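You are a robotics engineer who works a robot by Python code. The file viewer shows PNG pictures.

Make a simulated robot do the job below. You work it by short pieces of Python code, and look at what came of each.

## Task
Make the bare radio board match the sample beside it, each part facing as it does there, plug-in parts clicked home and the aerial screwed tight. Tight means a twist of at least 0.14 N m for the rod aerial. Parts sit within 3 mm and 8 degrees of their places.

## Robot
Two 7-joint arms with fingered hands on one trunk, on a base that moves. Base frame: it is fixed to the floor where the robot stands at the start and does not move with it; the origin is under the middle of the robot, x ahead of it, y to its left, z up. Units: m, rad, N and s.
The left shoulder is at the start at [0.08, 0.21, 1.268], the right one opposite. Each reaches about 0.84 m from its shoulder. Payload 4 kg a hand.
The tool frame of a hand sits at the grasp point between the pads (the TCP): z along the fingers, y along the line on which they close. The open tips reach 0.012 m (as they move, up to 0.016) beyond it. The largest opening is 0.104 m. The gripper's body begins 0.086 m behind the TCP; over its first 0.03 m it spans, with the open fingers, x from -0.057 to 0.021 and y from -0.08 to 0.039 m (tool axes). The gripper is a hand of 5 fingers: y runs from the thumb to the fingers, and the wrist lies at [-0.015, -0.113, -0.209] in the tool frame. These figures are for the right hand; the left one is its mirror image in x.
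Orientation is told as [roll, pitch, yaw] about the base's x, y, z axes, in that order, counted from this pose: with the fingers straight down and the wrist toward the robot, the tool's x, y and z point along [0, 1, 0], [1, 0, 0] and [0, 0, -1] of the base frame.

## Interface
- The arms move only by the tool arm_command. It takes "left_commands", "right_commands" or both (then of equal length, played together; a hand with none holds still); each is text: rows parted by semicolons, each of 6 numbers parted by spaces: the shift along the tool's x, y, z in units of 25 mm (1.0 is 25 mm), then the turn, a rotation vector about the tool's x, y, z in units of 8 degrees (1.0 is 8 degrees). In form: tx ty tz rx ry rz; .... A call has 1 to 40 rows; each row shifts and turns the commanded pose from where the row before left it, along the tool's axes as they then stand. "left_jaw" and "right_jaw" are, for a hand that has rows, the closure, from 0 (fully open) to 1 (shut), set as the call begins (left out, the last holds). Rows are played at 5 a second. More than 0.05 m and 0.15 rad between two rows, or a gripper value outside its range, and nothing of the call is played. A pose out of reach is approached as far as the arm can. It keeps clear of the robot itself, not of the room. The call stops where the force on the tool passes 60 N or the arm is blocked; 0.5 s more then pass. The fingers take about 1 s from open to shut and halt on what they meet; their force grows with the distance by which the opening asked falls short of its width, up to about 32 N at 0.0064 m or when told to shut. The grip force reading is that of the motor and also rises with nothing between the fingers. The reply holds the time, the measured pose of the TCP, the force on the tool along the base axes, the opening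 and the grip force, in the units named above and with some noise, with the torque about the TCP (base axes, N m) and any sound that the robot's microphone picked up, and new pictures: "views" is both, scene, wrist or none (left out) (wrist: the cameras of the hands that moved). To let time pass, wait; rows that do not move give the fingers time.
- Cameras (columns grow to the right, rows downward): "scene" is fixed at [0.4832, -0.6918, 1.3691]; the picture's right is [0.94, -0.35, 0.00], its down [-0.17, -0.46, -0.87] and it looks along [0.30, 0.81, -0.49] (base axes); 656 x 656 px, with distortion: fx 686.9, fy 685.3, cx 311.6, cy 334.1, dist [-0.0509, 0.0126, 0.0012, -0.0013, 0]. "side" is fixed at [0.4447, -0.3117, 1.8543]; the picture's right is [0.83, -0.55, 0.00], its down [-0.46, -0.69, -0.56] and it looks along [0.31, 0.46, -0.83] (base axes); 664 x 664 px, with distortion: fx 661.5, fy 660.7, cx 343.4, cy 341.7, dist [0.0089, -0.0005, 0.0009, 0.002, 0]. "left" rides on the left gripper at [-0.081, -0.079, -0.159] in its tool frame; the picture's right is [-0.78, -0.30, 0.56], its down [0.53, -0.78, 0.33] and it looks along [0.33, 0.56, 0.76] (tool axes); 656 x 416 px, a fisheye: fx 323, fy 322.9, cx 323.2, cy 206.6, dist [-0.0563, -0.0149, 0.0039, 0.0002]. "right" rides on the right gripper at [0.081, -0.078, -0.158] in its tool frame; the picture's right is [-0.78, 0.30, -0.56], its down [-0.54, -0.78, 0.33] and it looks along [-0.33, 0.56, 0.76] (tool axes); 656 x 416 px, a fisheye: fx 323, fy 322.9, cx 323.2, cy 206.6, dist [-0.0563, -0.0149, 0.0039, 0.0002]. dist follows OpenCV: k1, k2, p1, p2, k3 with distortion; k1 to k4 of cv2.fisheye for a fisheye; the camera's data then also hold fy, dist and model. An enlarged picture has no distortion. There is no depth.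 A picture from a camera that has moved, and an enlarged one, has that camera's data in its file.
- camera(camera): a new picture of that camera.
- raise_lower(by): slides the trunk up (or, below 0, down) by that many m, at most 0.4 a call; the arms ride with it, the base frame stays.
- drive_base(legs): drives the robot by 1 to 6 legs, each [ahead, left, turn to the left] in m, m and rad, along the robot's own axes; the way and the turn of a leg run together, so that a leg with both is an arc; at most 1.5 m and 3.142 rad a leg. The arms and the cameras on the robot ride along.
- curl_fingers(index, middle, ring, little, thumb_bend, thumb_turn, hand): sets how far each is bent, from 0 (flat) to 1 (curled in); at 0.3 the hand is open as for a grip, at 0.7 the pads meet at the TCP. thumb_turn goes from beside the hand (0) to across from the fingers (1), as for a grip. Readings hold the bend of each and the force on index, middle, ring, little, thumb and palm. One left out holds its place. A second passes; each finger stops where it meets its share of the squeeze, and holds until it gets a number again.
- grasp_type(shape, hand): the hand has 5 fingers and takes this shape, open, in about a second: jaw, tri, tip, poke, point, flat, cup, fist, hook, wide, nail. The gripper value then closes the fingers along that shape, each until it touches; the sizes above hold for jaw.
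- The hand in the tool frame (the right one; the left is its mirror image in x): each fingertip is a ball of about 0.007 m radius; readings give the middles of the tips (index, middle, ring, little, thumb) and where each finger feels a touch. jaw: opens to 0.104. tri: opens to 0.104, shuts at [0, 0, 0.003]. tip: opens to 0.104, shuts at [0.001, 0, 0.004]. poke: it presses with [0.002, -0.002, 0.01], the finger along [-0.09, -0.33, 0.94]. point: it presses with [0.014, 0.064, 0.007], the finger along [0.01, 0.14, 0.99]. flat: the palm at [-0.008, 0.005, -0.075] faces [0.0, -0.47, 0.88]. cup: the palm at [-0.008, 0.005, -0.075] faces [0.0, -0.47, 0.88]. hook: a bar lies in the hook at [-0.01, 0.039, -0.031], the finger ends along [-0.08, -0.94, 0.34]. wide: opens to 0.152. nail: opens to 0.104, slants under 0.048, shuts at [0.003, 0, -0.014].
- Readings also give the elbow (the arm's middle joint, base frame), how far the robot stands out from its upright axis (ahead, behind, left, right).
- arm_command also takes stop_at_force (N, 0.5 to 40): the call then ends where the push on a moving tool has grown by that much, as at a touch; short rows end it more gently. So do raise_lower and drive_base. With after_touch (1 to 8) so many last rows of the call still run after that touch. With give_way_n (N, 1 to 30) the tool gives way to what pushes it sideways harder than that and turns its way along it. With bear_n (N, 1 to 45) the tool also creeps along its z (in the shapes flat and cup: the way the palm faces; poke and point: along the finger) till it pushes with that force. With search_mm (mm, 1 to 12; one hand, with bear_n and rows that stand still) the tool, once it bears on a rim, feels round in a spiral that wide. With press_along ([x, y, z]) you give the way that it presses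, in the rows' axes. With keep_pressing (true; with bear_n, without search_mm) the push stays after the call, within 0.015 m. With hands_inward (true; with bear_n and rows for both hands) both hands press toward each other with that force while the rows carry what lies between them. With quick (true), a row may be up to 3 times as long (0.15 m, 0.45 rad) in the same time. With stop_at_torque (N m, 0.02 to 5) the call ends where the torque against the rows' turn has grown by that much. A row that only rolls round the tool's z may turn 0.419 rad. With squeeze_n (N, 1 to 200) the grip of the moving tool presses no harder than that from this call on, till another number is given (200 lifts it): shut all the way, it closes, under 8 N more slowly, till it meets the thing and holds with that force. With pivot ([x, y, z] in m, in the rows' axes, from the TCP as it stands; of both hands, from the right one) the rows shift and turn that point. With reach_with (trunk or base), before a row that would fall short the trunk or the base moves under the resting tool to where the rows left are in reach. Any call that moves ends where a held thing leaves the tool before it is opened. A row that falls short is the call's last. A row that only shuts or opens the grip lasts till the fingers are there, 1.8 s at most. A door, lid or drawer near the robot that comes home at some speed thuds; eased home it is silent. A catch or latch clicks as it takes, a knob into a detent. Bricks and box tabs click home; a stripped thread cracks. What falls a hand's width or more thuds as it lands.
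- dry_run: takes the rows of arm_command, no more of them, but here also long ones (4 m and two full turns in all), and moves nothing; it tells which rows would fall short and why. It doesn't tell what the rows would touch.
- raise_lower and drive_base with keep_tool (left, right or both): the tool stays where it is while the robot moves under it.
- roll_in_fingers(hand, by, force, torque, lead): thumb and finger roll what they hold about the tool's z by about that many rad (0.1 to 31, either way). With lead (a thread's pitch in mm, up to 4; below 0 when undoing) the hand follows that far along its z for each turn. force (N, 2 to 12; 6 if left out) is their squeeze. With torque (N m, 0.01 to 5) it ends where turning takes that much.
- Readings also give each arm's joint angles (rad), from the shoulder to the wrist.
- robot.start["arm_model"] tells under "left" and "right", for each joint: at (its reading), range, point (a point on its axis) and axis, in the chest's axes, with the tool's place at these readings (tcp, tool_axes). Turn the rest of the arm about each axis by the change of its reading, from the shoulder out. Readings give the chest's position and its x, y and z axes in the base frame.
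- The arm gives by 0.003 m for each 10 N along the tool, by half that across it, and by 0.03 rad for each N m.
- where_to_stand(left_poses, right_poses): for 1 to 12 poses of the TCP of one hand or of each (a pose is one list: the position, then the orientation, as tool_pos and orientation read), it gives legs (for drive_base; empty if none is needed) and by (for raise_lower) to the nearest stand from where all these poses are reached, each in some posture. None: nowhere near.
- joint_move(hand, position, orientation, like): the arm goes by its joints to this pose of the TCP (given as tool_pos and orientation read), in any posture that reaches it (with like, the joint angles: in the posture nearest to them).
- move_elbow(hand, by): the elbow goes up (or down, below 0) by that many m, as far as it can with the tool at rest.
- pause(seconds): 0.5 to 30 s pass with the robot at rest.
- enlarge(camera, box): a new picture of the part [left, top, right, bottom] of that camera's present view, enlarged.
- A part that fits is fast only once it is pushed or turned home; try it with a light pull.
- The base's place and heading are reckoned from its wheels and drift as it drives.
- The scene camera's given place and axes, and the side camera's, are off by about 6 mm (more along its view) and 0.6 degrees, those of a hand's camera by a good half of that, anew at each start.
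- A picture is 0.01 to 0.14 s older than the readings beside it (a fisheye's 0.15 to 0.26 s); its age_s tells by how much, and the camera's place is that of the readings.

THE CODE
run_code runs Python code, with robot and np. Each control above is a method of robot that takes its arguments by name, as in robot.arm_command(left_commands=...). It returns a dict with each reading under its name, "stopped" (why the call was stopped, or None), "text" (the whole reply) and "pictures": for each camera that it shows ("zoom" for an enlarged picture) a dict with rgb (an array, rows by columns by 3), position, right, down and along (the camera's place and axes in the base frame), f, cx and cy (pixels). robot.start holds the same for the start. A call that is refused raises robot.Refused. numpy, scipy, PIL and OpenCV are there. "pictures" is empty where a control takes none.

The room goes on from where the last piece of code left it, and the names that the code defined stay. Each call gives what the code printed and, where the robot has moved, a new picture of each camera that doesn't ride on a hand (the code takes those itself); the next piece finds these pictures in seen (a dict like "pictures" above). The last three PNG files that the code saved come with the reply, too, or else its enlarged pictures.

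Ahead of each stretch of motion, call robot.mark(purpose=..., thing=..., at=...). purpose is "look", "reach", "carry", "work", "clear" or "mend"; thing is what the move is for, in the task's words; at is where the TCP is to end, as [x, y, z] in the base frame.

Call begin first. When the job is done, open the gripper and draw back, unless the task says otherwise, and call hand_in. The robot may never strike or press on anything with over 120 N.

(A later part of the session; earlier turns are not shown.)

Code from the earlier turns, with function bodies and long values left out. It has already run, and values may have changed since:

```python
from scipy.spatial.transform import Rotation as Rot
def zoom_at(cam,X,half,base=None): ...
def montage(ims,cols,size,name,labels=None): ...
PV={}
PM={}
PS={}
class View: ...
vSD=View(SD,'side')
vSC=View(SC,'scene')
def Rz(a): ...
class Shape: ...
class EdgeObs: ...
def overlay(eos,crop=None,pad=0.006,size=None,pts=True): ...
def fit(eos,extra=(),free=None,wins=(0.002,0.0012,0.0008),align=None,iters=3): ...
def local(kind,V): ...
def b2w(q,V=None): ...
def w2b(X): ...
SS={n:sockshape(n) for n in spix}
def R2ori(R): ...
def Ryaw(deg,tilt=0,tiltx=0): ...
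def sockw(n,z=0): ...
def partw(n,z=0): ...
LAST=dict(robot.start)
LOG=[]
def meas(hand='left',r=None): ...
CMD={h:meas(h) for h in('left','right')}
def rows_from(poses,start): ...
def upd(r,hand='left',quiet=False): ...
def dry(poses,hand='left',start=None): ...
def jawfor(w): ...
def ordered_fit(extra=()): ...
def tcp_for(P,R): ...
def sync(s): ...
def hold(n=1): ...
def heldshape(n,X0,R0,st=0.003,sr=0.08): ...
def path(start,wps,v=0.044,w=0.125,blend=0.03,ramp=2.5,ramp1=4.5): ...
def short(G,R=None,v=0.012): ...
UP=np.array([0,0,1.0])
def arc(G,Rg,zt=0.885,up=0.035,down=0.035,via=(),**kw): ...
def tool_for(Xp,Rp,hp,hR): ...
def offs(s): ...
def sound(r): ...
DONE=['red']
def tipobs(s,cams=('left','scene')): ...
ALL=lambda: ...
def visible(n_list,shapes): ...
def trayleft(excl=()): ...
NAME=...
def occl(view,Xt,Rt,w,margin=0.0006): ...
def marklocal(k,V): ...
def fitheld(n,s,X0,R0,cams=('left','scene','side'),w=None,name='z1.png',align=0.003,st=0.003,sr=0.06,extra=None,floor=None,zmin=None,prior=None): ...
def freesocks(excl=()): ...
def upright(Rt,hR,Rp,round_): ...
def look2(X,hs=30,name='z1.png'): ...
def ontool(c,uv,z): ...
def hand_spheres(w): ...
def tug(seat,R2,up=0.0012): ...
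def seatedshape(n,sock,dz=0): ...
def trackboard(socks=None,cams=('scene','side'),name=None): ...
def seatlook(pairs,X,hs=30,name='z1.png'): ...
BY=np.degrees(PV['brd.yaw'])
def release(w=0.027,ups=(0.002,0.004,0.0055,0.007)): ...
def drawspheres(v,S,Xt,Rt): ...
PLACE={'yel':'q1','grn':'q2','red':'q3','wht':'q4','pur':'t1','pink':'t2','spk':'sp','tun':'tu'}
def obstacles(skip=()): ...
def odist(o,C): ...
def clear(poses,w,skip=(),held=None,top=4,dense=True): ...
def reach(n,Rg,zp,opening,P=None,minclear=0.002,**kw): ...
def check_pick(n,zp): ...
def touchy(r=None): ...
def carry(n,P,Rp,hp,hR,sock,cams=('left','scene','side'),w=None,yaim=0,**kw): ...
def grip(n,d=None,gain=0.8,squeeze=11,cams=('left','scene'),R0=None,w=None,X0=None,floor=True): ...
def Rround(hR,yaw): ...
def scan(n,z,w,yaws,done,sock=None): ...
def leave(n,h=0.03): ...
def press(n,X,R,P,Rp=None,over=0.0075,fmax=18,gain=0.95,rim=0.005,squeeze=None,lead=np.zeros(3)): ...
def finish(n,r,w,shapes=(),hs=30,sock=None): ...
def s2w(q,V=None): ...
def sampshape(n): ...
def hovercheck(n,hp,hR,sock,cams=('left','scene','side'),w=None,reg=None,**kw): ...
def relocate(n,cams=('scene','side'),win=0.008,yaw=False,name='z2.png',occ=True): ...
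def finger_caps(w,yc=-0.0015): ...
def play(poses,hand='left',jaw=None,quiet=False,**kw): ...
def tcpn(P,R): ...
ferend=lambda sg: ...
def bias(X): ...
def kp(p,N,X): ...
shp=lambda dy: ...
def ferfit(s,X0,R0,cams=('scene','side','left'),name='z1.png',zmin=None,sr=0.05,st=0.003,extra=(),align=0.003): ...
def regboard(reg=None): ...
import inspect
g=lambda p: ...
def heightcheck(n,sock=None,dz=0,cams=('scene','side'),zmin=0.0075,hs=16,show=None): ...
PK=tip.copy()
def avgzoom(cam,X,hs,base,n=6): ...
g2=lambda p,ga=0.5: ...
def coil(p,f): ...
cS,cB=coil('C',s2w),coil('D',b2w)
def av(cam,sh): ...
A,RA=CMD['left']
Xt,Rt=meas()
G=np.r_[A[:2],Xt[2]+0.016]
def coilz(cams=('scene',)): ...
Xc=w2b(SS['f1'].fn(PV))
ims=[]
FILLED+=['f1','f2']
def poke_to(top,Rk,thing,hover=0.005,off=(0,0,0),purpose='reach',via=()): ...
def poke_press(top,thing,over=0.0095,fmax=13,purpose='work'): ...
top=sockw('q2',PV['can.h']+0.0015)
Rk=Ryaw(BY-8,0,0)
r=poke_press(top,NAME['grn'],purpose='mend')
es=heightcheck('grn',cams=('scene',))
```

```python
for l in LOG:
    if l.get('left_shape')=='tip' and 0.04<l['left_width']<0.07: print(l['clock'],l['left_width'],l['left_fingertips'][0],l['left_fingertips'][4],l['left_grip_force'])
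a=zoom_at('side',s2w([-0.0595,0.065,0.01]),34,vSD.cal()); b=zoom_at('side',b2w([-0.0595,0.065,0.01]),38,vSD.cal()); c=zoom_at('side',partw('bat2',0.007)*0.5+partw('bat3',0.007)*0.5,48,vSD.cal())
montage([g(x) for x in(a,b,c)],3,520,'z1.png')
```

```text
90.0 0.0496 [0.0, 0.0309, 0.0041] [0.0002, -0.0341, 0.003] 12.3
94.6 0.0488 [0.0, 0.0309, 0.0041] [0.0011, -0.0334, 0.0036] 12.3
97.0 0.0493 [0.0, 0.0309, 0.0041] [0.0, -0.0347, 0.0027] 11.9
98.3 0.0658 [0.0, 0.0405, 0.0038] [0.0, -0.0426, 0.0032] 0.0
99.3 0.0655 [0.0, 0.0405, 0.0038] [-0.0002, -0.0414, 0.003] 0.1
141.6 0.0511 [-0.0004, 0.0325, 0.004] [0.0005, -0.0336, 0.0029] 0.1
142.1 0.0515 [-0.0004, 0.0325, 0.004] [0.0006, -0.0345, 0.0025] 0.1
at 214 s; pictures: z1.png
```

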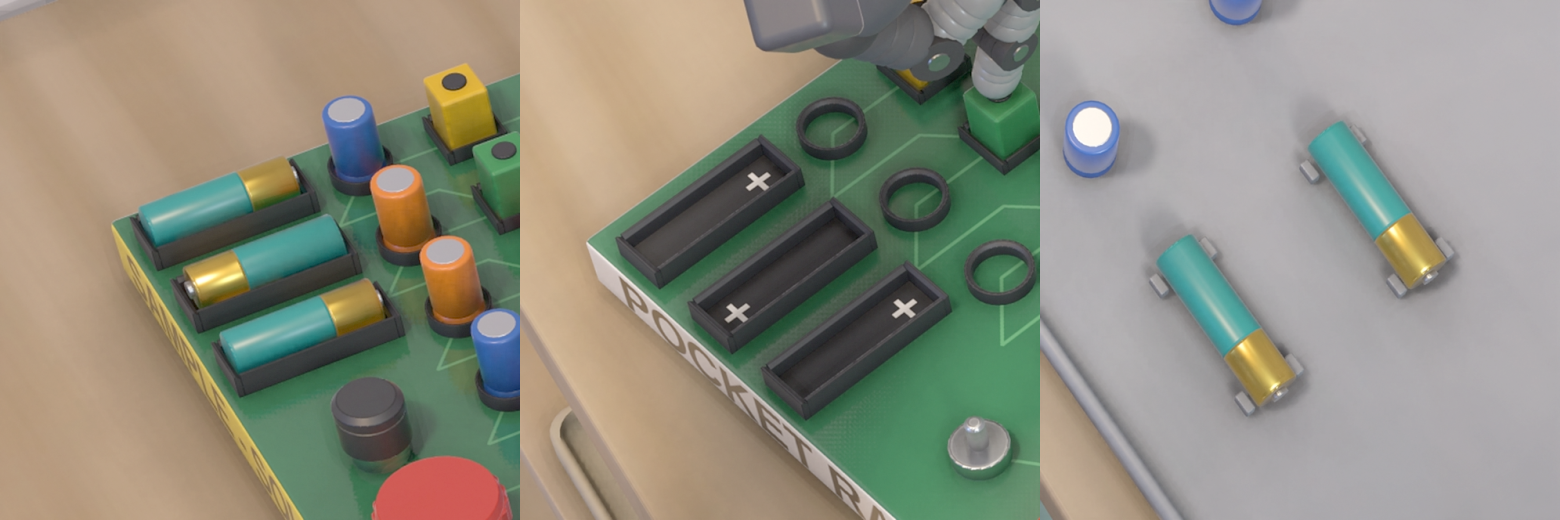

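```python
print(PLACE, PV['bat.a'],PV['bat.h'])
sv=LAST['left_shape']; LAST['left_shape']='tip'
for n,yaw in(('bat1',93),('bat1',-87),('bat2',-89.8),('bat3',-88.6),('bat3',91.4),('bat2',90.2)):
    R=Ryaw(yaw,0,0); G=tcp_for(partw(n,0.011),R); print(n,yaw,np.degrees(PV[n+'.yaw']).round(1),clear([(G+UP*z,R) for z in(0,0.02,0.04)],0.060,skip=[n]))
    r=robot.dry_run(left_commands=rows_from([(G+UP*0.08,Ryaw(yaw/2)),(G,R)],CMD['left'])); print('    ',r['text'][:300])
def scan2(n,z,w,yaws,done,sock=None,tx=-3):
    keep=list(DONE); DONE.extend(done)
    for y in yaws:
        R=Ryaw(BY+y,0,tx); print('  ',n,y,clear([(tcp_for(sockw(sock or PLACE[n],z+dz),R),R) for dz in(0,0.008,0.02)],w,skip=[n],top=4))
    DONE[:]=keep
for n,so in(('bat2','h1'),('bat1','h2'),('bat3','h3')): PLACE[n]=so
scan2('bat2',0.013,0.058,[0],[],tx=0); scan2('bat1',0.013,0.058,[0],['bat2'],tx=0); scan2('bat3',0.013,0.058,[0],['bat2','bat1','bl2'],tx=0)
B=['bat1','bat2','bat3']
print('c4 first'); scan2('bl2',0.018,0.024,[-60,-40,-20,0,20,40,60],B[:2])
print('c1'); scan2('bl1',0.018,0.024,[-50,0,40,50,60],B+['bl2'])
print('c2'); scan2('or1',0.018,0.024,[-50,-40,40,50,60,70],B+['bl2','bl1'])
print('c3'); scan2('or2',0.018,0.024,[-60,-50,-40,30,40,50,60,70],B+['bl2','bl1','or1'])
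LAST['left_shape']=sv
```

```text
{'yel': 'q1', 'grn': 'q2', 'red': 'q3', 'wht': 'q4', 'pur': 't1', 'pink': 't2', 'spk': 'sp', 'tun': 'tu', 'dial': 'tu', 'knob': 'pot', 'nut': 'post', 'bl1': 'c1', 'or1': 'c2', 'or2': 'c3', 'bl2': 'c4', 'bat1': 'h2', 'bat2': 'h1', 'bat3': 'h3'} 0.006934989593445221 0.048865554232851924
bat1 93 -86.9 bl1 37.5, blk2 39.9, blk1 56.1, bl2 71.7
     every row is in reach
left fingertips at the last pose, as now bent (base frame): [[0.721, 0.023, 0.797], [0.709, 0.02, 0.846], [0.693, 0.016, 0.854], [0.681, 0.013, 0.86], [0.724, 0.021, 0.84]]
bat1 -87 -86.9 bl1 34.4, blk2 46.8, blk1 57.5, bl2 69.4
     every row is in reach
left fingertips at the last pose, as now bent (base frame): [[0.714, 0.026, 0.797], [0.726, 0.028, 0.846], [0.742, 0.032, 0.854], [0.754, 0.035, 0.86], [0.711, 0.028, 0.84]]
bat2 -89.8 -89.7 bl1 11.5, bat3 41.1, bl2 43.9, bat1 92.2
     every row is in reach
left fingertips at the last pose, as now bent (base frame): [[0.716, -0.15, 0.797], [0.728, -0.148, 0.846], [0.744, -0.145, 0.854], [0.756, -0.143, 0.86], [0.713, -0.148, 0.84]]
bat3 -88.6 -88.5 bl2 1.8, bat2 35.9, bl1 49.5, bat1 106.5
     every row is in reach
left fingertips at the last pose, as now bent (base frame): [[0.66, -0.152, 0.797], [0.672, -0.149, 0.846], [0.688, -0.146, 0.854], [0.7, -0.144, 0.86], [0.657, -0.15, 0.84]]
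bat3 91.4 -88.5 bl2 -1.6, bat2 42.0, bl1 47.5, bat1 104.3
     every row is in reach
left fingertips at the last pose, as now bent (base frame): [[0.666, -0.155, 0.797], [0.654, -0.157, 0.846], [0.638, -0.161, 0.854], [0.626, -0.163, 0.86], [0.669, -0.157, 0.84]]
bat2 90.2 -89.7 bl1 7.8, bat3 36.2, bl2 37.6, bat1 90.7
     every row is in reach
left fingertips at the last pose, as now bent (base frame): [[0.722, -0.153, 0.797], [0.71, -0.155, 0.846], [0.694, -0.159, 0.854], [0.682, -0.161, 0.86], [0.725, -0.155, 0.84]]
   bat2 0 h1 1.0, h2 17.7, yel 19.0, grn 31.8
   bat1 0 h2 1.0, h3 17.8, h1 18.5, grn 19.0
   bat3 0 h3 1.0, h2 18.5, red 19.0, bat1 21.3
c4 first
   bl2 -60 pur 7.2, wht 13.7, h3 19.7, spk 25.1
   bl2 -40 wht 6.2, pur 13.6, h3 22.4, spk 23.5
   bl2 -20 wht 0.0, potshaft 19.2, pur 20.3, spk 26.2
   bl2 0 wht -1.4, potshaft 15.4, red 24.8, pur 26.3
   bl2 20 wht -0.6, potshaft 15.9, red 16.7, pur 20.6
   bl2 40 wht 4.4, red 10.5, pur 14.0, potshaft 20.6
   bl2 60 pur 7.8, red 10.5, wht 11.7, dial 22.6
c1
   bl1 -50 h1 5.2, bat2 5.8, grn 9.6, yel 10.0
   bl1 0 bat2 -3.3, yel -1.4, h1 2.3, h2 18.6
   bl1 40 bat2 3.3, h1 3.6, yel 4.4, h2 9.4
   bl1 50 h1 5.2, bat2 6.0, yel 7.9, h2 8.6
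   bl1 60 h1 7.4, bat2 8.8, h2 8.8, bat1 10.2
c2
   or1 -50 bat1 3.5, h2 4.4, bl1 9.4, red 9.6
   or1 -40 bat1 0.9, h2 3.4, grn 6.3, red 9.8
   or1 40 grn 4.4, h2 5.5, h3 6.0, bat1 6.5
   or1 50 h3 5.8, bat3 6.7, h2 7.7, grn 8.0
   or1 60 bl1 6.6, h3 6.7, bat3 7.5, h2 10.0
   or1 70 bl1 2.9, h3 8.4, bat3 9.3, h2 12.4
c3
   or2 -60 bl2 4.9, bat3 4.9, or1 5.6, h3 6.0
   or2 -50 bat3 2.3, h3 4.5, bl2 8.9, or1 9.4
   or2 -40 bat3 0.1, h3 3.4, red 6.2, wht 9.8
   or2 30 red 1.2, h3 6.5, bat3 7.6, grn 13.1
   or2 40 red 4.4, h3 8.7, bat3 10.4, grn 10.5
   or2 50 red 8.0, bl2 9.4, grn 9.6, or1 10.7
   or2 60 bl2 5.6, or1 6.6, grn 10.5, red 11.7
   or2 70 bl2 2.4, or1 2.9, grn 13.1, red 15.3
at 214 s; pictures: scene, side
```

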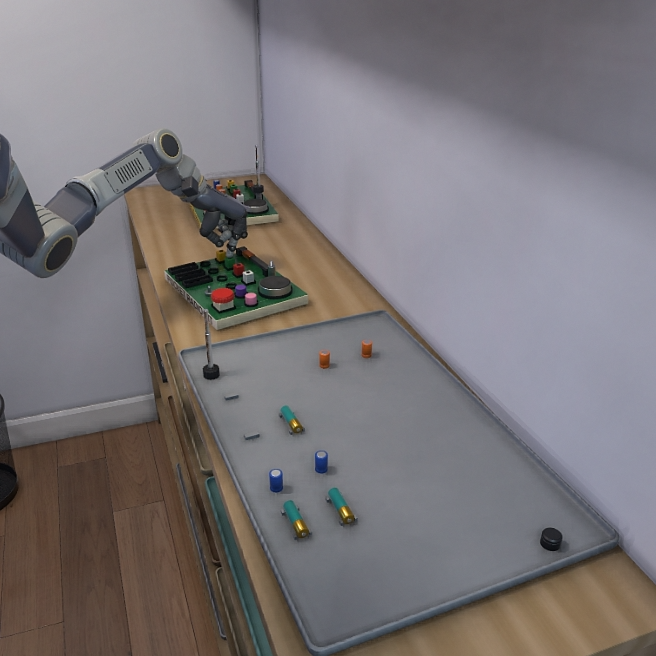

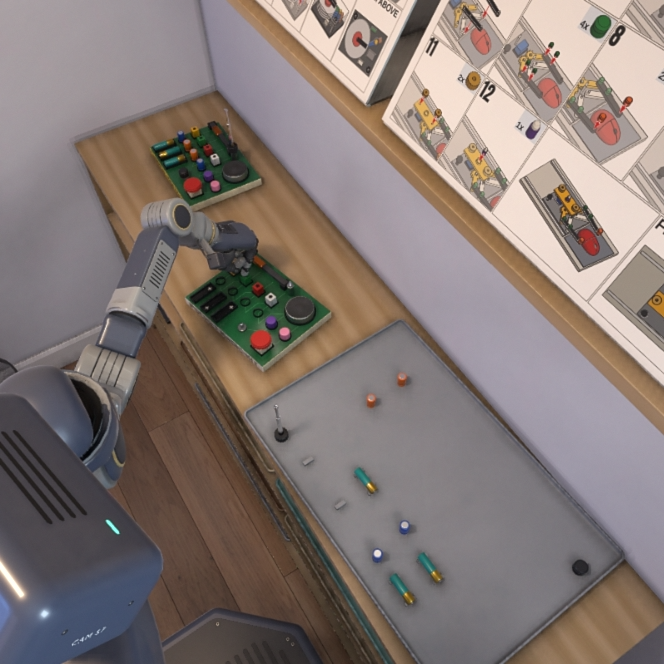

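```python
A,RA=CMD['left']; G=np.r_[A[0]-0.002,A[1]-0.012,0.882]
robot.mark(purpose='clear',thing=NAME['grn'],at=G.round(4).tolist())
r=play(path(CMD['left'],[(A+UP*0.025,RA),(G,Ryaw(BY-14))],v=0.025,ramp=1.5,ramp1=1.5,blend=0.012),quiet=True); print(r.get('heard'))
n='bat2'; Rg=Ryaw(np.degrees(PV[n+'.yaw']),0,0); P=partw(n,0.0112)+Rg@[0,0.0018,0]
robot.mark(purpose='reach',thing=NAME[n],at=tcp_for(P,Rg).round(4).tolist())
r=robot.grasp_type(shape='tip',hand='left'); upd(r,quiet=True)
r=reach(n,Rg,0.0112,0.062,P=P+UP*0.002,up=0,via=[((0.755,0.30,0.89),None),((0.725,-0.10,0.885),Rg)],down=0.045)
s,d=check_pick(n,0.0112)
```

```text
None
rows 20 | clear: bl1 13.2, pin 38.9, bat3 41.9, bl2 44.5
{'clock': 220.9, 'stopped': None, 'tool_pos': [0.7192, -0.1531, 0.802], 'orientation': [0.0, 0.006, -1.565], 'wrist_force': [0.0, -0.2, -0.2], 'moment': [0.0, 0.01, 0.03], 'width': 0.0601, 'grip_force': 0.0, 'finger forces': [0.1, 0.0, 0.1, 0.0, 0.1, 0.0]}
  extra {"left joints allow a turn about the tool's z of": [2.269, -4.014]}
  >> []
elbow [0.5283, 0.1712, 0.9475] [0.271, 0.663, -1.058, 1.388, 1.033, -1.271, -0.822] tips [0.001, 0.0379, 0.0033] [0.0, -0.0391, 0.0033]
shot [ 0.7192 -0.1541  0.8034] actual-cmd mm [ 0.7 -1.1  1.5] rot [ 0.14 -0.12 -0.02]
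part minus pinch, tool mm [-0.7 -2.9  3.5]
at 221 s; pictures: scene, side, z2.png
```

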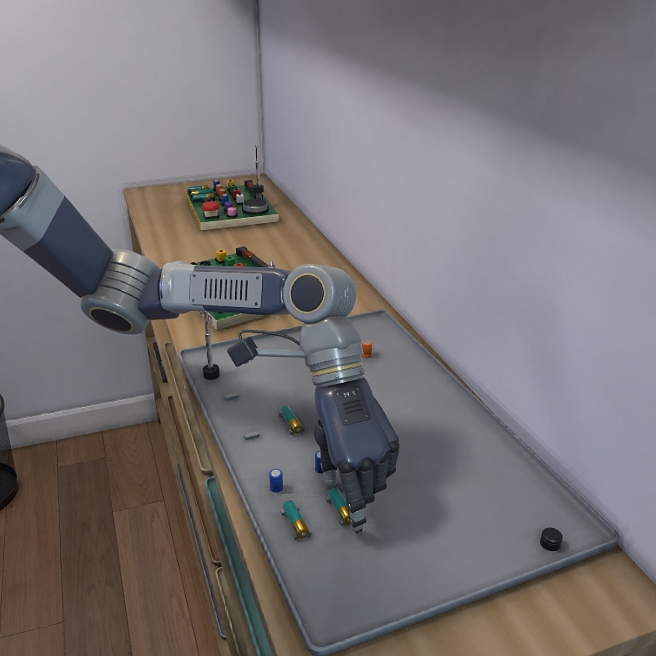

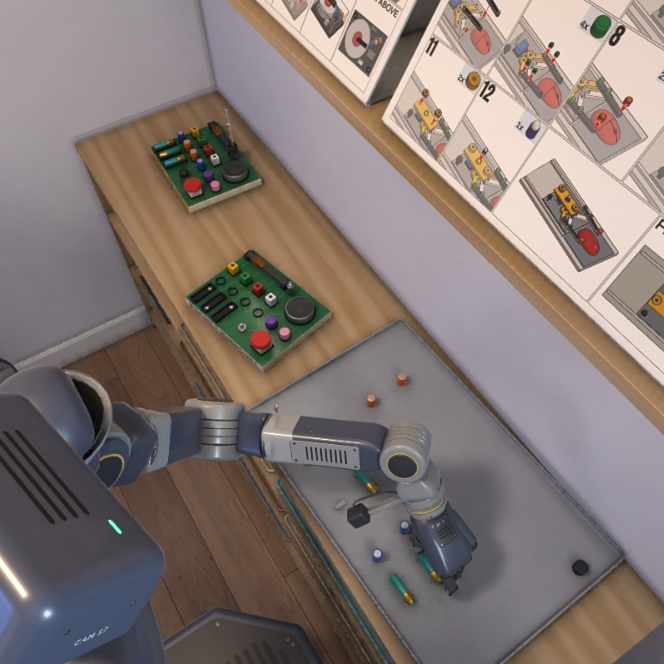

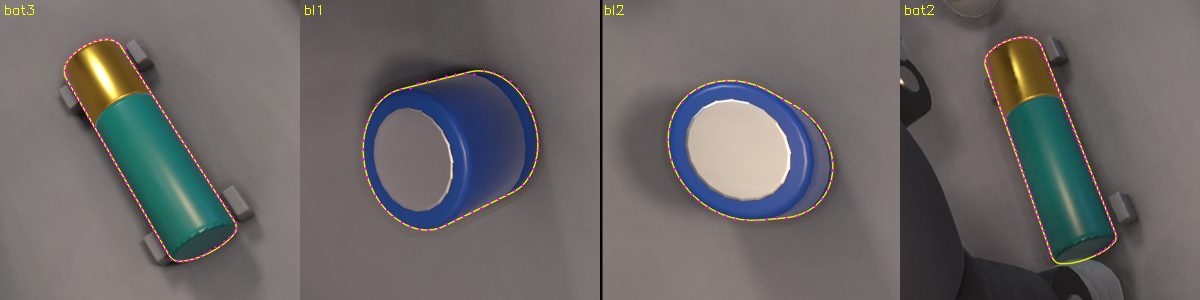

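```python
hp,hR=grip(n,d=d+[0,0.0018,0],gain=0.85,squeeze=10,w=0.049,X0=partw(n))
```

```text
{'clock': 222.9, 'stopped': None, 'tool_pos': [0.7181, -0.1527, 0.7986], 'orientation': [0.0, 0.006, -1.565], 'wrist_force': [0.5, 1.5, -1.2], 'moment': [-0.03, 0.0, -0.01], 'width': 0.0439, 'grip_force': 9.7, 'finger forces': [9.2, 0.0, 0.0, 0.1, 9.2, 0.1]}
  extra {'left_mean force': [-0.01, 0.01, 0.02], 'left_touch': [[0.0002, 0.0238, 0.0038], None, None, None, [0.0001, -0.0253, 0.0034]], 'right_mean force': [0.04, -0.03, -0.02], "left joints allow a turn about the tool's z of": [2.269, -2.618]}
  >> []
held bat2 base [ 0.7185 -0.1509  0.7854] tilt/yaw [  0.1   0.3 -90. ] in tool mm [-0.7 -0.7 14.7] sd [0.11, 0.3, 0.22] [1.1, 1.4, 0.5]
shot [ 0.7191 -0.1517  0.8001] actual-cmd mm [1.2 0.4 1.1] rot [ 0.24 -0.19  0.  ]
at 223 s; pictures: scene, side, z3.png
```

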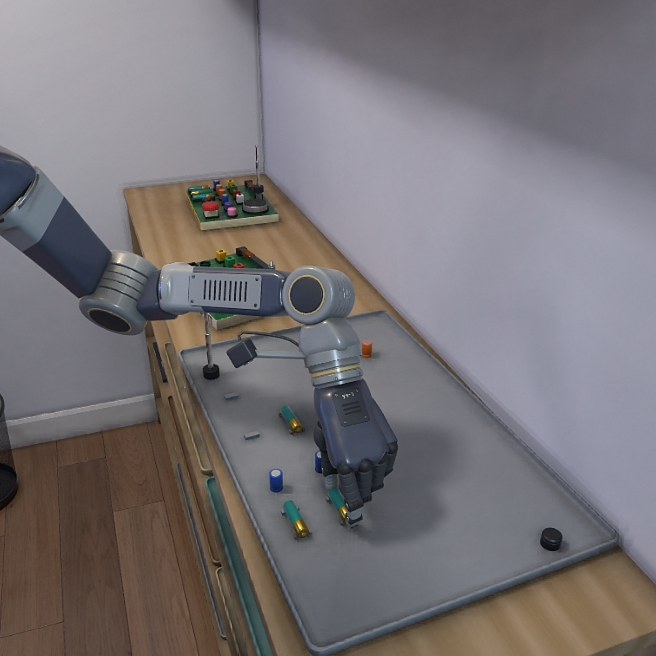

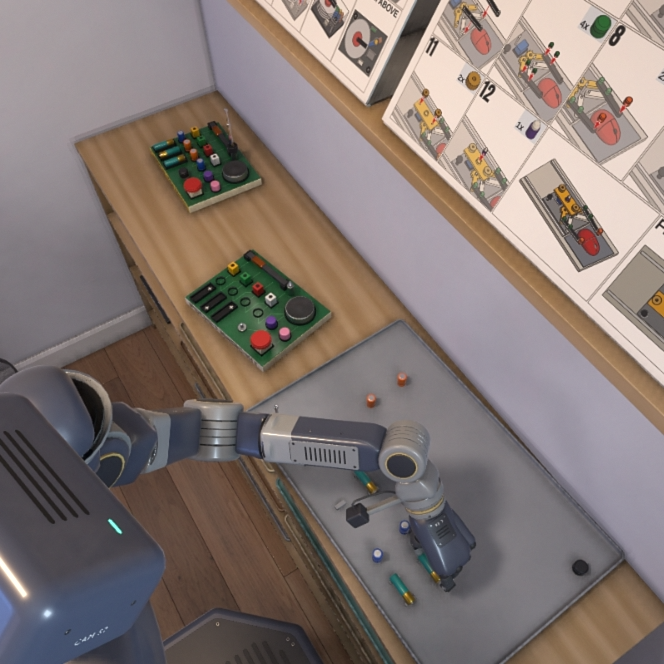

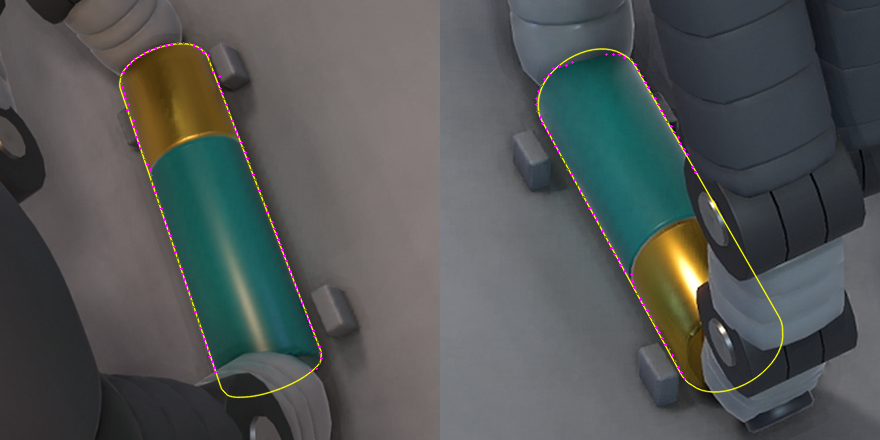

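```python
def batseat(n,off=0.0006):
    so=PLACE[n]; sg=-1 if so=='h2' else 1
    return b2w([PV['s_'+so+'.x']-sg*off,PV['s_'+so+'.y'],0.002]),Rz(PV['brd.yaw']+(np.pi if sg<0 else 0))
trackboard()
Ps,Rp=batseat(n)
# a round cell has no roll of its own: take the tool's
def derolled(hp,hR):
    c=hp+hR@[0,0,PV['bat.a']]; ex=hR[:,0]; ez=np.array([0,0,-1.])-ex*(ex@[0,0,-1.]); ez/=np.linalg.norm(ez); H=np.c_[ex,np.cross(ez,ex),ez]
    return c-H@[0,0,PV['bat.a']],H
hp,hR=derolled(hp,hR)
X,R,hp,hR=carry(n,Ps+UP*0.0105,Rp,hp,hR,PLACE[n],w=0.049,via=[((0.728,-0.09,0.888),None),((0.745,0.25,0.892),None),((0.68,0.49,0.875),Ryaw(BY))])
print('from seat',((w2b(X+R@[0,0,0.007])-w2b(Ps+UP*0.007))*1e3).round(2))
```

```text
board moved mm/deg [-0.    0.02] -0.01
rows 22 | clear: h1 8.0, h2 21.5, yel 28.3, bl1 28.3
{'clock': 228.3, 'stopped': None, 'tool_pos': [0.6689, 0.5364, 0.8323], 'orientation': [0.002, -0.003, 0.205], 'wrist_force': [0.0, 0.0, -0.5], 'moment': [-0.04, -0.02, 0.0], 'width': 0.0428, 'grip_force': 10.1, 'finger forces': [9.2, 0.0, 0.0, 0.1, 9.2, 0.0]}
  extra {'left_touch': [[0.0003, 0.0248, 0.0042], None, None, None, [0.0003, -0.0249, 0.0026]], "left joints allow a turn about the tool's z of": [1.047, -2.793]}
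  >> []
elbow [0.3767, 0.297, 0.9588] [1.452, 0.731, -0.55, 1.155, 0.798, -1.304, -0.745]
shot [0.6676 0.5368 0.8312] actual-cmd mm [-2.3  0.4  1.8] rot [ 0.27  0.01 -0.01]
held bat2 base [0.6671 0.536  0.8164] tilt/yaw [-0.3  0.3 12. ] in tool mm [-0.6 -0.9 14.2] sd [0.15, 0.17, 0.14] [3.3, 0.8, 0.5]
from socket (board axes, mm) [-2.71  0.75 14.28] board yaw 11.5
from seat [-2.07  0.78 12.28]
at 228 s; pictures: scene, side, z2.png, z1.png
```

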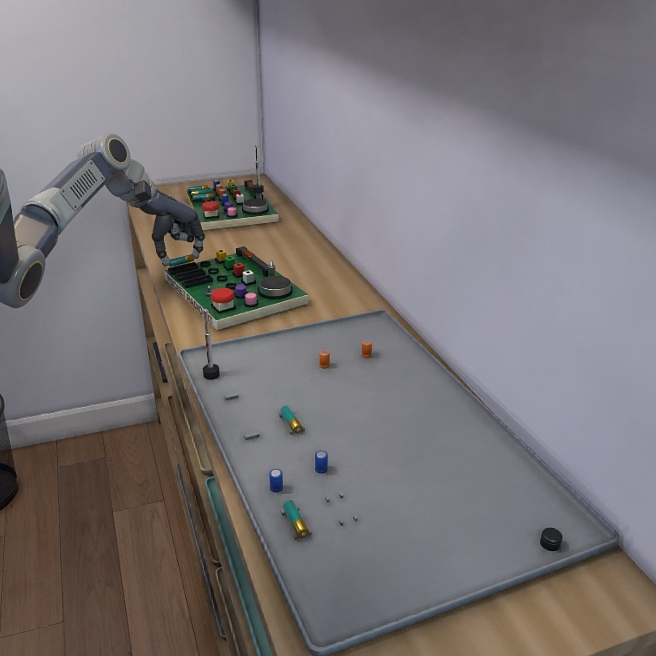

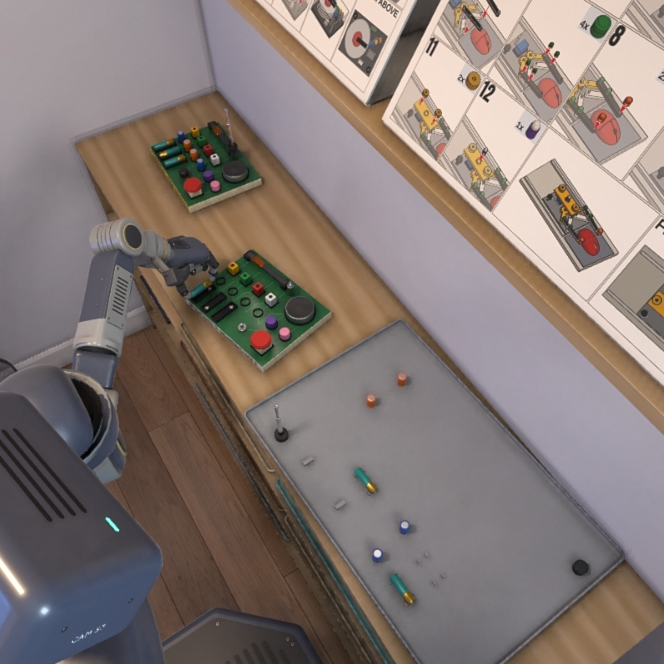

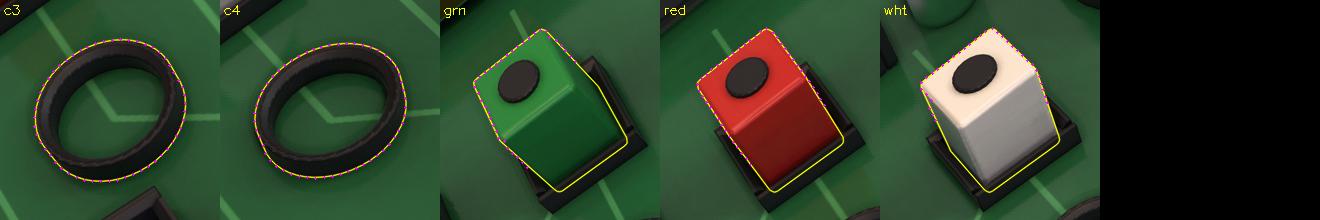

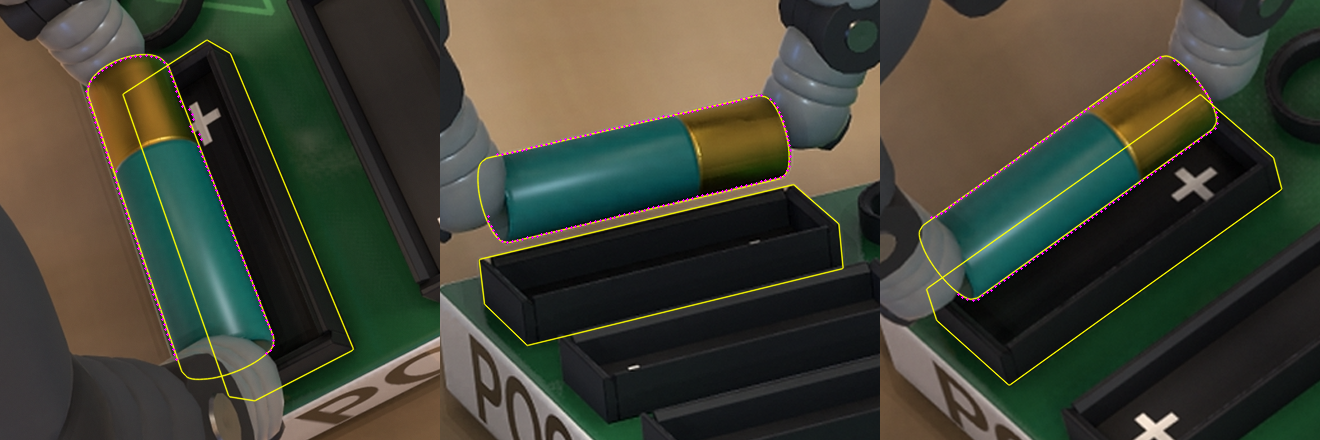

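```python
Rp=Rz(PV['brd.yaw'])@Rot.from_euler('x',Rot.from_matrix(R).as_euler('xyz')[0]).as_matrix()
r=press(n,X,R,Ps,Rp=Rp,rim=0.0061,gain=0.9,over=0.0055,fmax=12,lead=b2w([0.0003,0,0])-b2w([0,0,0]))
X,R,hp,hR=hovercheck(n,hp,hR,PLACE[n],w=0.049,zmin=PV['brd.z']+0.009)
print('from seat',((w2b(X+R@[0,0,0.007])-w2b(Ps+UP*0.007))*1e3).round(2))
```

```text
{'clock': 230.6, 'stopped': None, 'tool_pos': [0.6711, 0.5342, 0.8188], 'orientation': [0.004, -0.003, 0.205], 'wrist_force': [-1.5, 0.2, 6.5], 'moment': [-0.01, 0.14, 0.0], 'width': 0.0424, 'grip_force': 9.8, 'finger forces': [9.6, 0.0, 0.0, 0.1, 11.8, 0.0]}
  extra {'left_touch': [[0.0001, 0.0254, 0.0035], None, None, None, [0.0007, -0.0258, 0.0044]], "left joints allow a turn about the tool's z of": [1.047, -2.793]}
  >> []
seat z expected 0.8183 now 0.8188
shot [0.6708 0.5349 0.8185] actual-cmd mm [-1.3 -1.3  6.9] rot [0.31 0.21 0.43]
held bat2 base [0.6698 0.5356 0.8036] tilt/yaw [-0.4  0.5 11. ] in tool mm [ 0.8 -0.9 14.7] sd [0.14, 0.18, 0.15] [3.3, 0.9, 0.5]
from socket (board axes, mm) [-0.15 -0.22  1.49] board yaw 11.5
from seat [ 0.51 -0.18 -0.51]
at 231 s; pictures: scene, side, z2.png, z1.png
```

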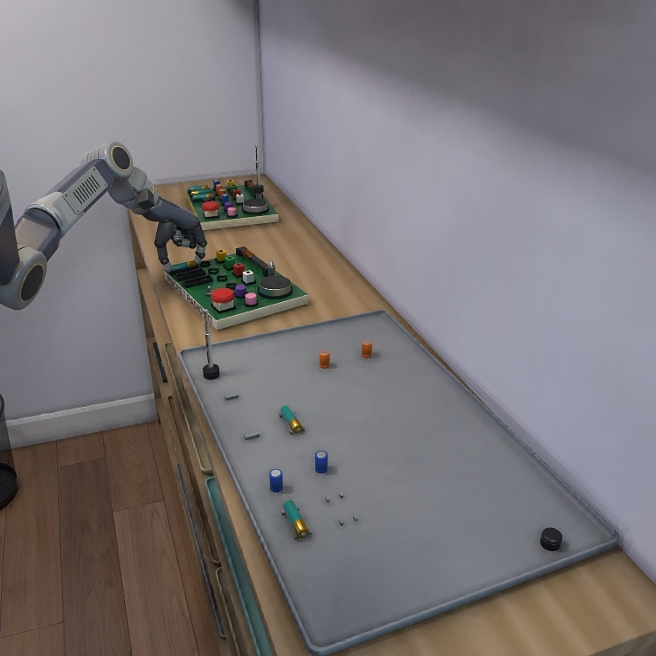

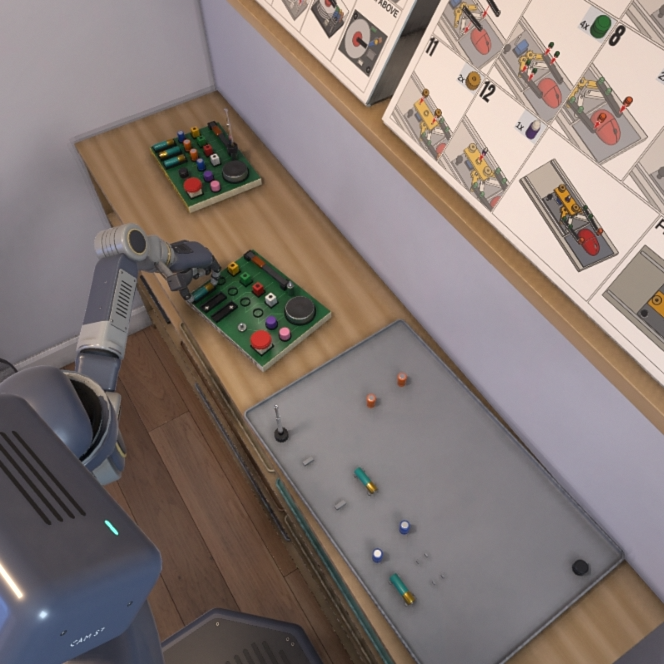

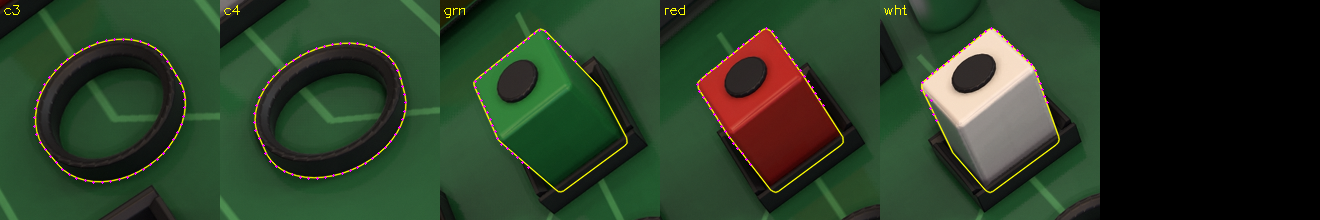

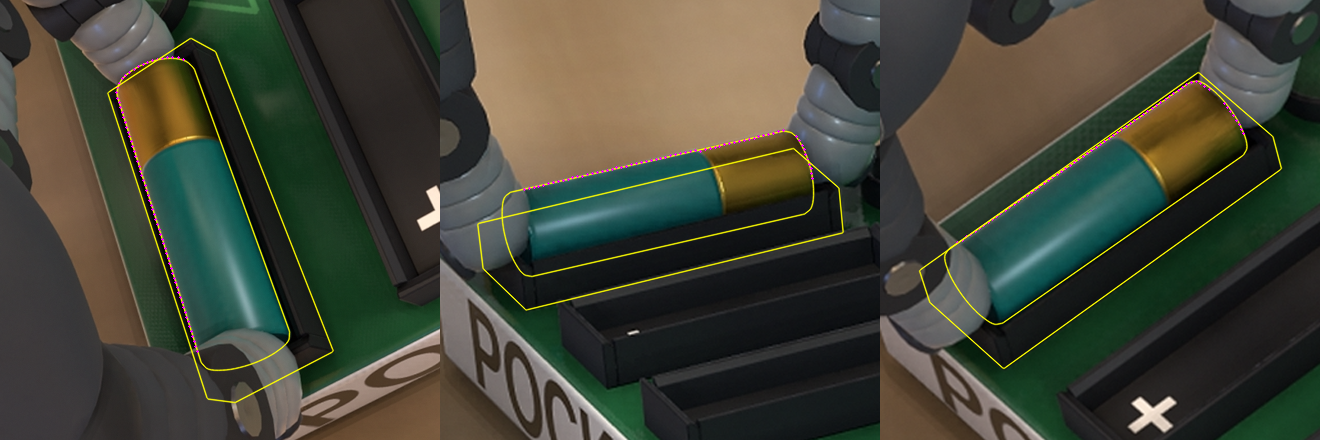

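```python
def batcheck(so,f=b2w,cams=('scene','side'),zmin=0.0088):
    for a,sg in(('K.x',0.001),('K.y',0.0004),('K.z',0.002),('K.p',0.02)): PV[a]=0.;PM[a]=0.;PS[a]=sg
    L=local('bat',PV)
    def fn(V):
        q=L+[V['s_'+so+'.x']+V['K.x'],V['s_'+so+'.y']+V['K.y'],0.002+V['K.z']]; q=q.copy(); q[:,2]+=V['K.p']*L[:,0]; return f(q,V)
    sh=Shape('bat',fn,['K.x','K.y','K.z','K.p'])
    es=[EdgeObs(View(zoom_at(c,sh.fn(PV).mean(0),24,{'scene':vSC,'side':vSD}[c].cal()),c),sh,keep=lambda p,N,X:X[:,2]>PV['brd.z']+zmin,step=0.0008,minG=0.6) for c in cams]
    fit(es,free=['K.x','K.y','K.z','K.p'],wins=(0.0012,0.0008,0.0006))
    print(so,f.__name__,'offset mm',[float(round(PV[a]*1e3,2)) for a in('K.x','K.y','K.z')],'pitch',round(np.degrees(PV['K.p']),2)); return [overlay([e],True,size=400,pad=0.004) for e in es]
ims=batcheck('h1')+batcheck('h1',s2w)+batcheck('h2',s2w)+batcheck('h3',s2w)
montage(ims,4,400,'z1.png')
```

```text
h1 b2w offset mm [-0.12, -0.32, -0.43] pitch -0.88
h1 s2w offset mm [-0.77, 0.34, -0.39] pitch -0.79
h2 s2w offset mm [0.53, 0.19, -0.09] pitch 0.22
h3 s2w offset mm [-0.88, 0.28, -0.15] pitch -0.17
at 231 s; pictures: z1.png
```

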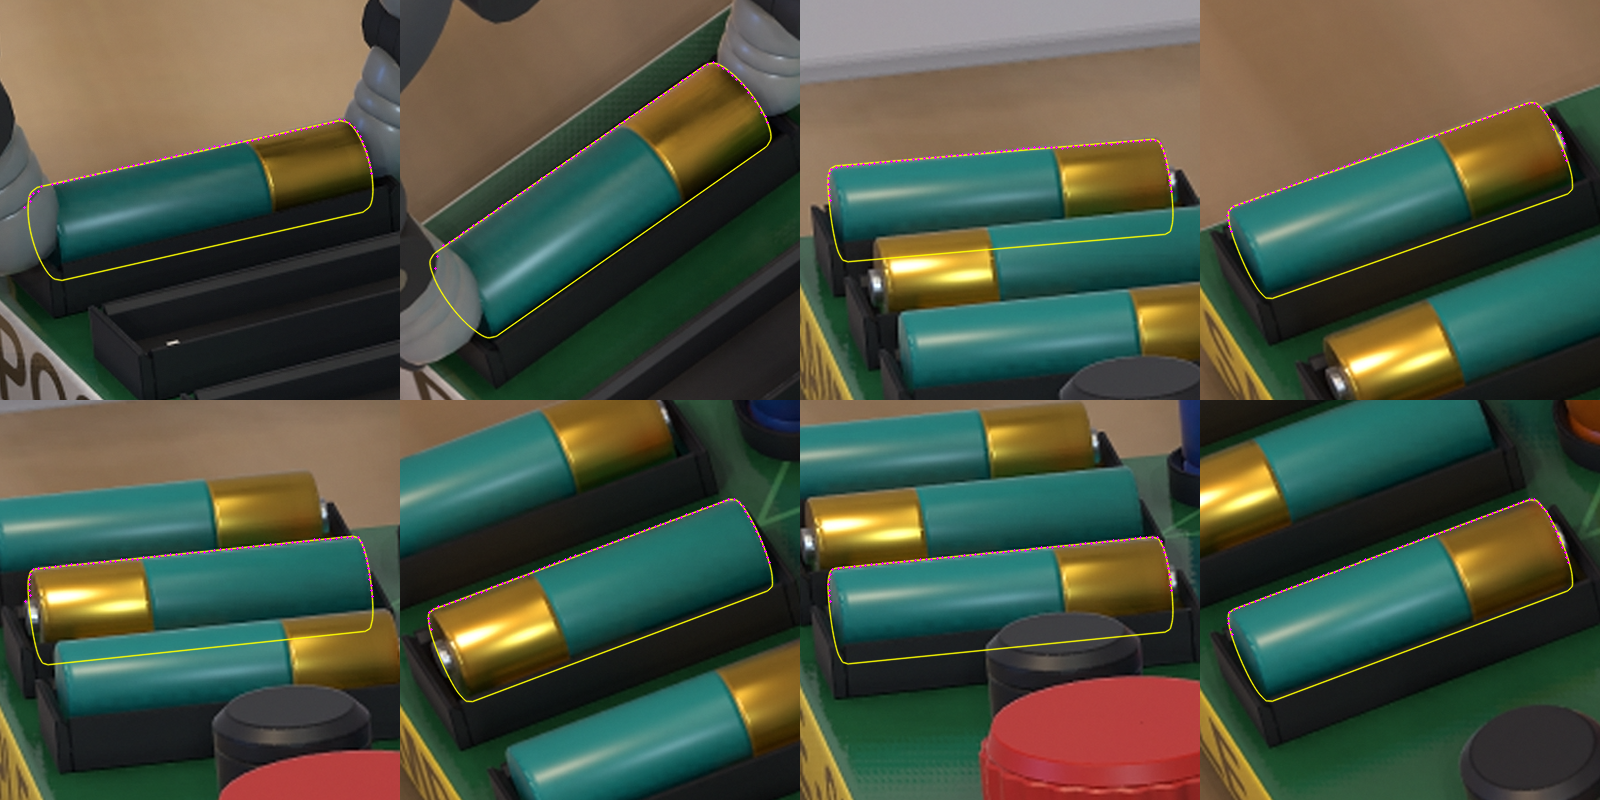

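```python
robot.mark(purpose='clear',thing=NAME[n],at=(CMD['left'][0]+UP*0.009).round(4).tolist())
r=release(0.060,ups=(0.003,0.0055,0.0075,0.009))
montage(batcheck('h1'),2,500,'z1.png')
```

```text
released 0.0608 [0.0, 0.0, 0.0, 0.0, 0.0, 0.1] [-0.4, 0.3, -0.5] [0.6711, 0.5344, 0.8215] HEARD None 231.9
h1 b2w offset mm [-0.11, -0.25, -0.38] pitch -0.69
at 232 s; pictures: scene, side, z1.png
```

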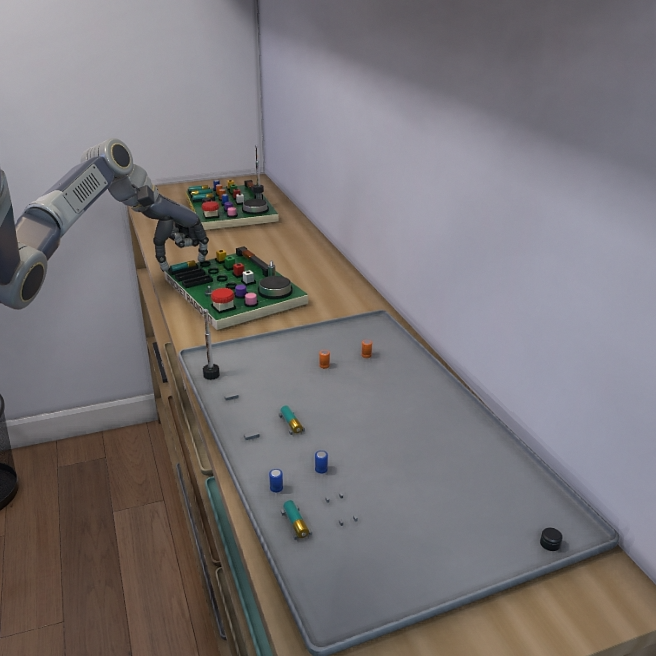

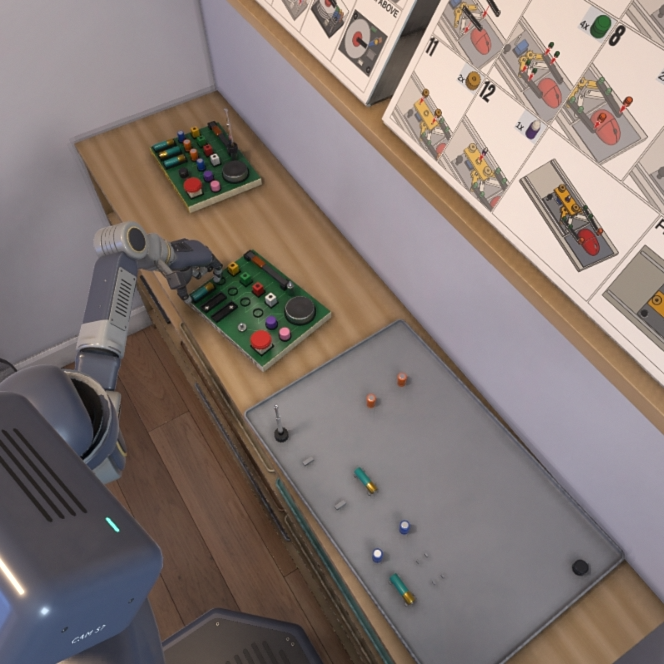

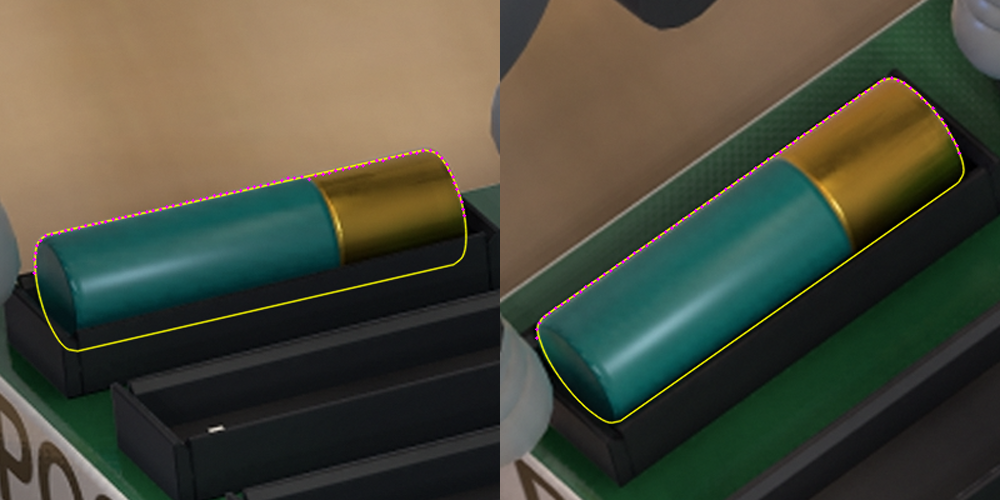

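```python
DONE.append(n); FILLED.append(PLACE[n])
n='bat1'; Rg=Ryaw(np.degrees(PV[n+'.yaw'])+180,0,0); P=partw(n,0.0112)+Rg@[0,0.0008,0]
r=reach(n,Rg,0.0112,0.062,P=P+UP*0.001,via=[((0.70,0.47,0.885),None),((0.765,0.25,0.895),None),((0.735,0.06,0.885),Rg)],down=0.045)
s,d=check_pick(n,0.0112)
```

```text
rows 19 | clear: bat2 26.6, h1 32.4, yel 34.5, h2 36.4
{'clock': 237.3, 'stopped': None, 'tool_pos': [0.7174, 0.0255, 0.8014], 'orientation': [-0.001, -0.004, 1.628], 'wrist_force': [0.1, 0.4, -0.7], 'moment': [0.01, -0.01, 0.01], 'width': 0.0622, 'grip_force': 0.1, 'finger forces': [0.0, 0.1, 0.0, 0.1, 0.0, 0.1]}
  extra {"left joints allow a turn about the tool's z of": [3.316, -1.745]}
  >> []
elbow [0.4116, -0.0636, 0.9549] [-1.196, 0.668, 1.082, 1.388, -1.243, -1.792, 1.63] tips [-0.0003, 0.0375, 0.0045] [-0.0001, -0.0388, 0.0021]
shot [0.7181 0.0238 0.8021] actual-cmd mm [ 0.8 -2.4  1.1] rot [ 0.27 -0.15 -0.01]
part minus pinch, tool mm [0.7 1.6 2.1]
at 237 s; pictures: scene, side, z2.png
```

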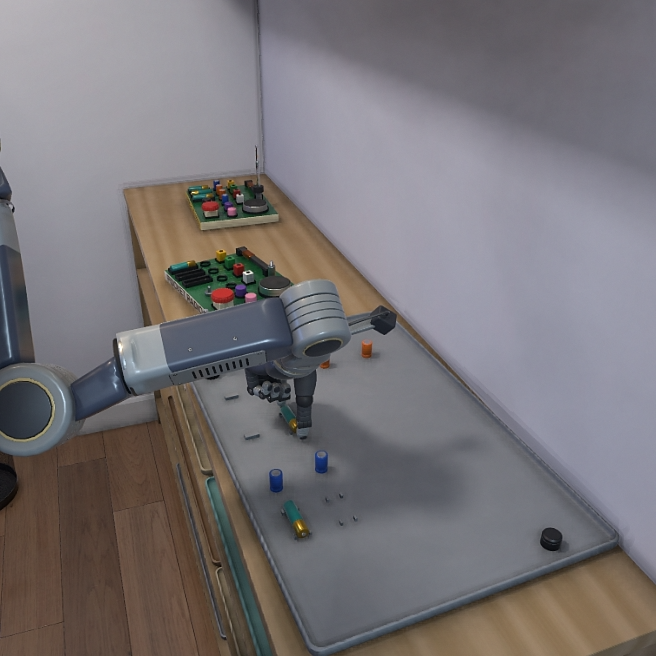

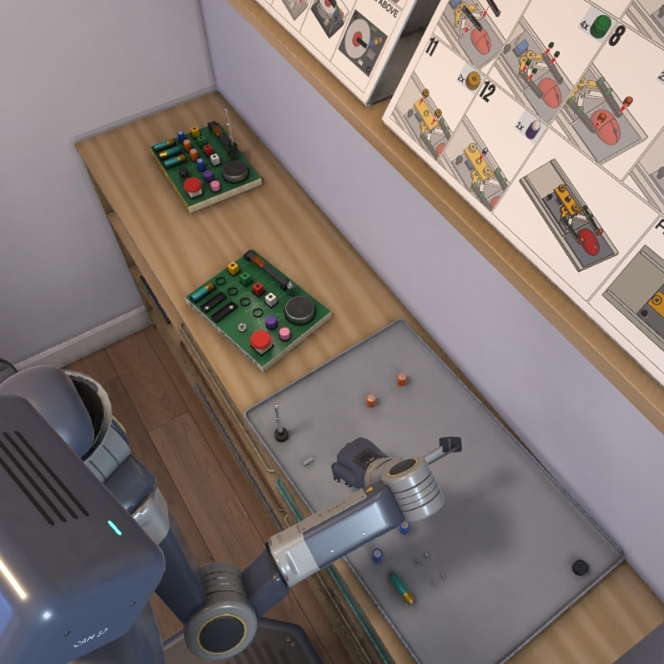

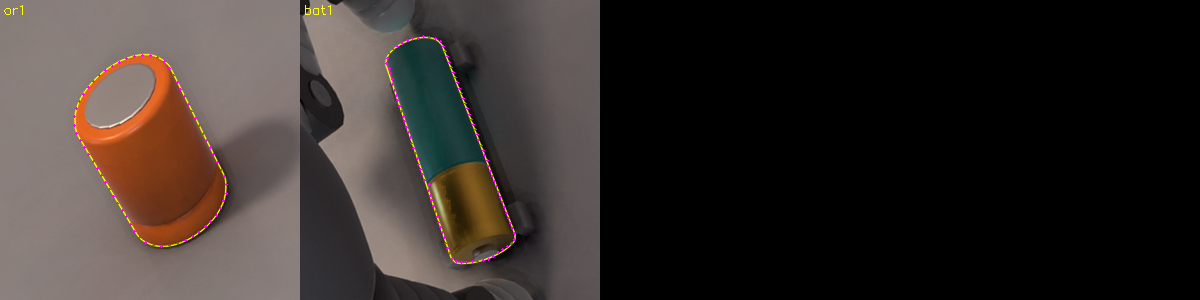

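```python
hp,hR=grip(n,d=d+[0,0.0003,0],gain=0.8,squeeze=10,w=0.049,X0=partw(n))
hp,hR=derolled(hp,hR); print(hp)
Ps,Rp=batseat(n,0.0003)
G,Rg=tool_for(Ps+UP*0.0100+[0.001,0,0],Rp,hp,hR); print(np.degrees(R2ori(Rg)))
via=[((0.735,0.07,0.888),None),((0.765,0.25,0.895),None),((0.69,0.46,0.875),Ryaw(BY))]
pp=arc(G,Rg,via=via); r=dry(pp)
```

```text
{'clock': 239.4, 'stopped': None, 'tool_pos': [0.7168, 0.0257, 0.7995], 'orientation': [-0.001, -0.004, 1.628], 'wrist_force': [0.0, -0.2, 0.3], 'moment': [0.0, -0.01, -0.01], 'width': 0.0444, 'grip_force': 9.4, 'finger forces': [9.5, 0.0, 0.1, 0.0, 9.4, 0.1]}
  extra {'left_mean force': [0.06, -0.17, 0.25], 'left_touch': [[-0.0012, 0.0224, 0.0035], None, None, None, [-0.0002, -0.0275, 0.0026]], 'right_mean force': [0.12, -0.02, -0.05], "left joints allow a turn about the tool's z of": [2.094, -1.745]}
  >> []
held bat1 base [0.7181 0.0255 0.7854] tilt/yaw [  0.    0.3 -87.8] in tool mm [-0.8 -1.5 13.7] sd [0.12, 0.38, 0.24] [0.5, 1.4, 0.3]
shot [0.7172 0.0269 0.7991] actual-cmd mm [ 0.5 -0.7 -0.2] rot [ 0.33 -0.06  0.04]
[-0.0008 -0.0015  0.0137]
[ 0.0001  0.0033 12.4289]
every row is in reach
left fingertips at the last pose, as now bent (base frame): [[0.706, 0.508, 0.826], [0.674, 0.511, 0.882], [0.666, 0.526, 0.89], [0.663, 0.536, 0.896], [0.647, 0.496, 0.826]]
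at 239 s; pictures: scene, side, z3.png
```

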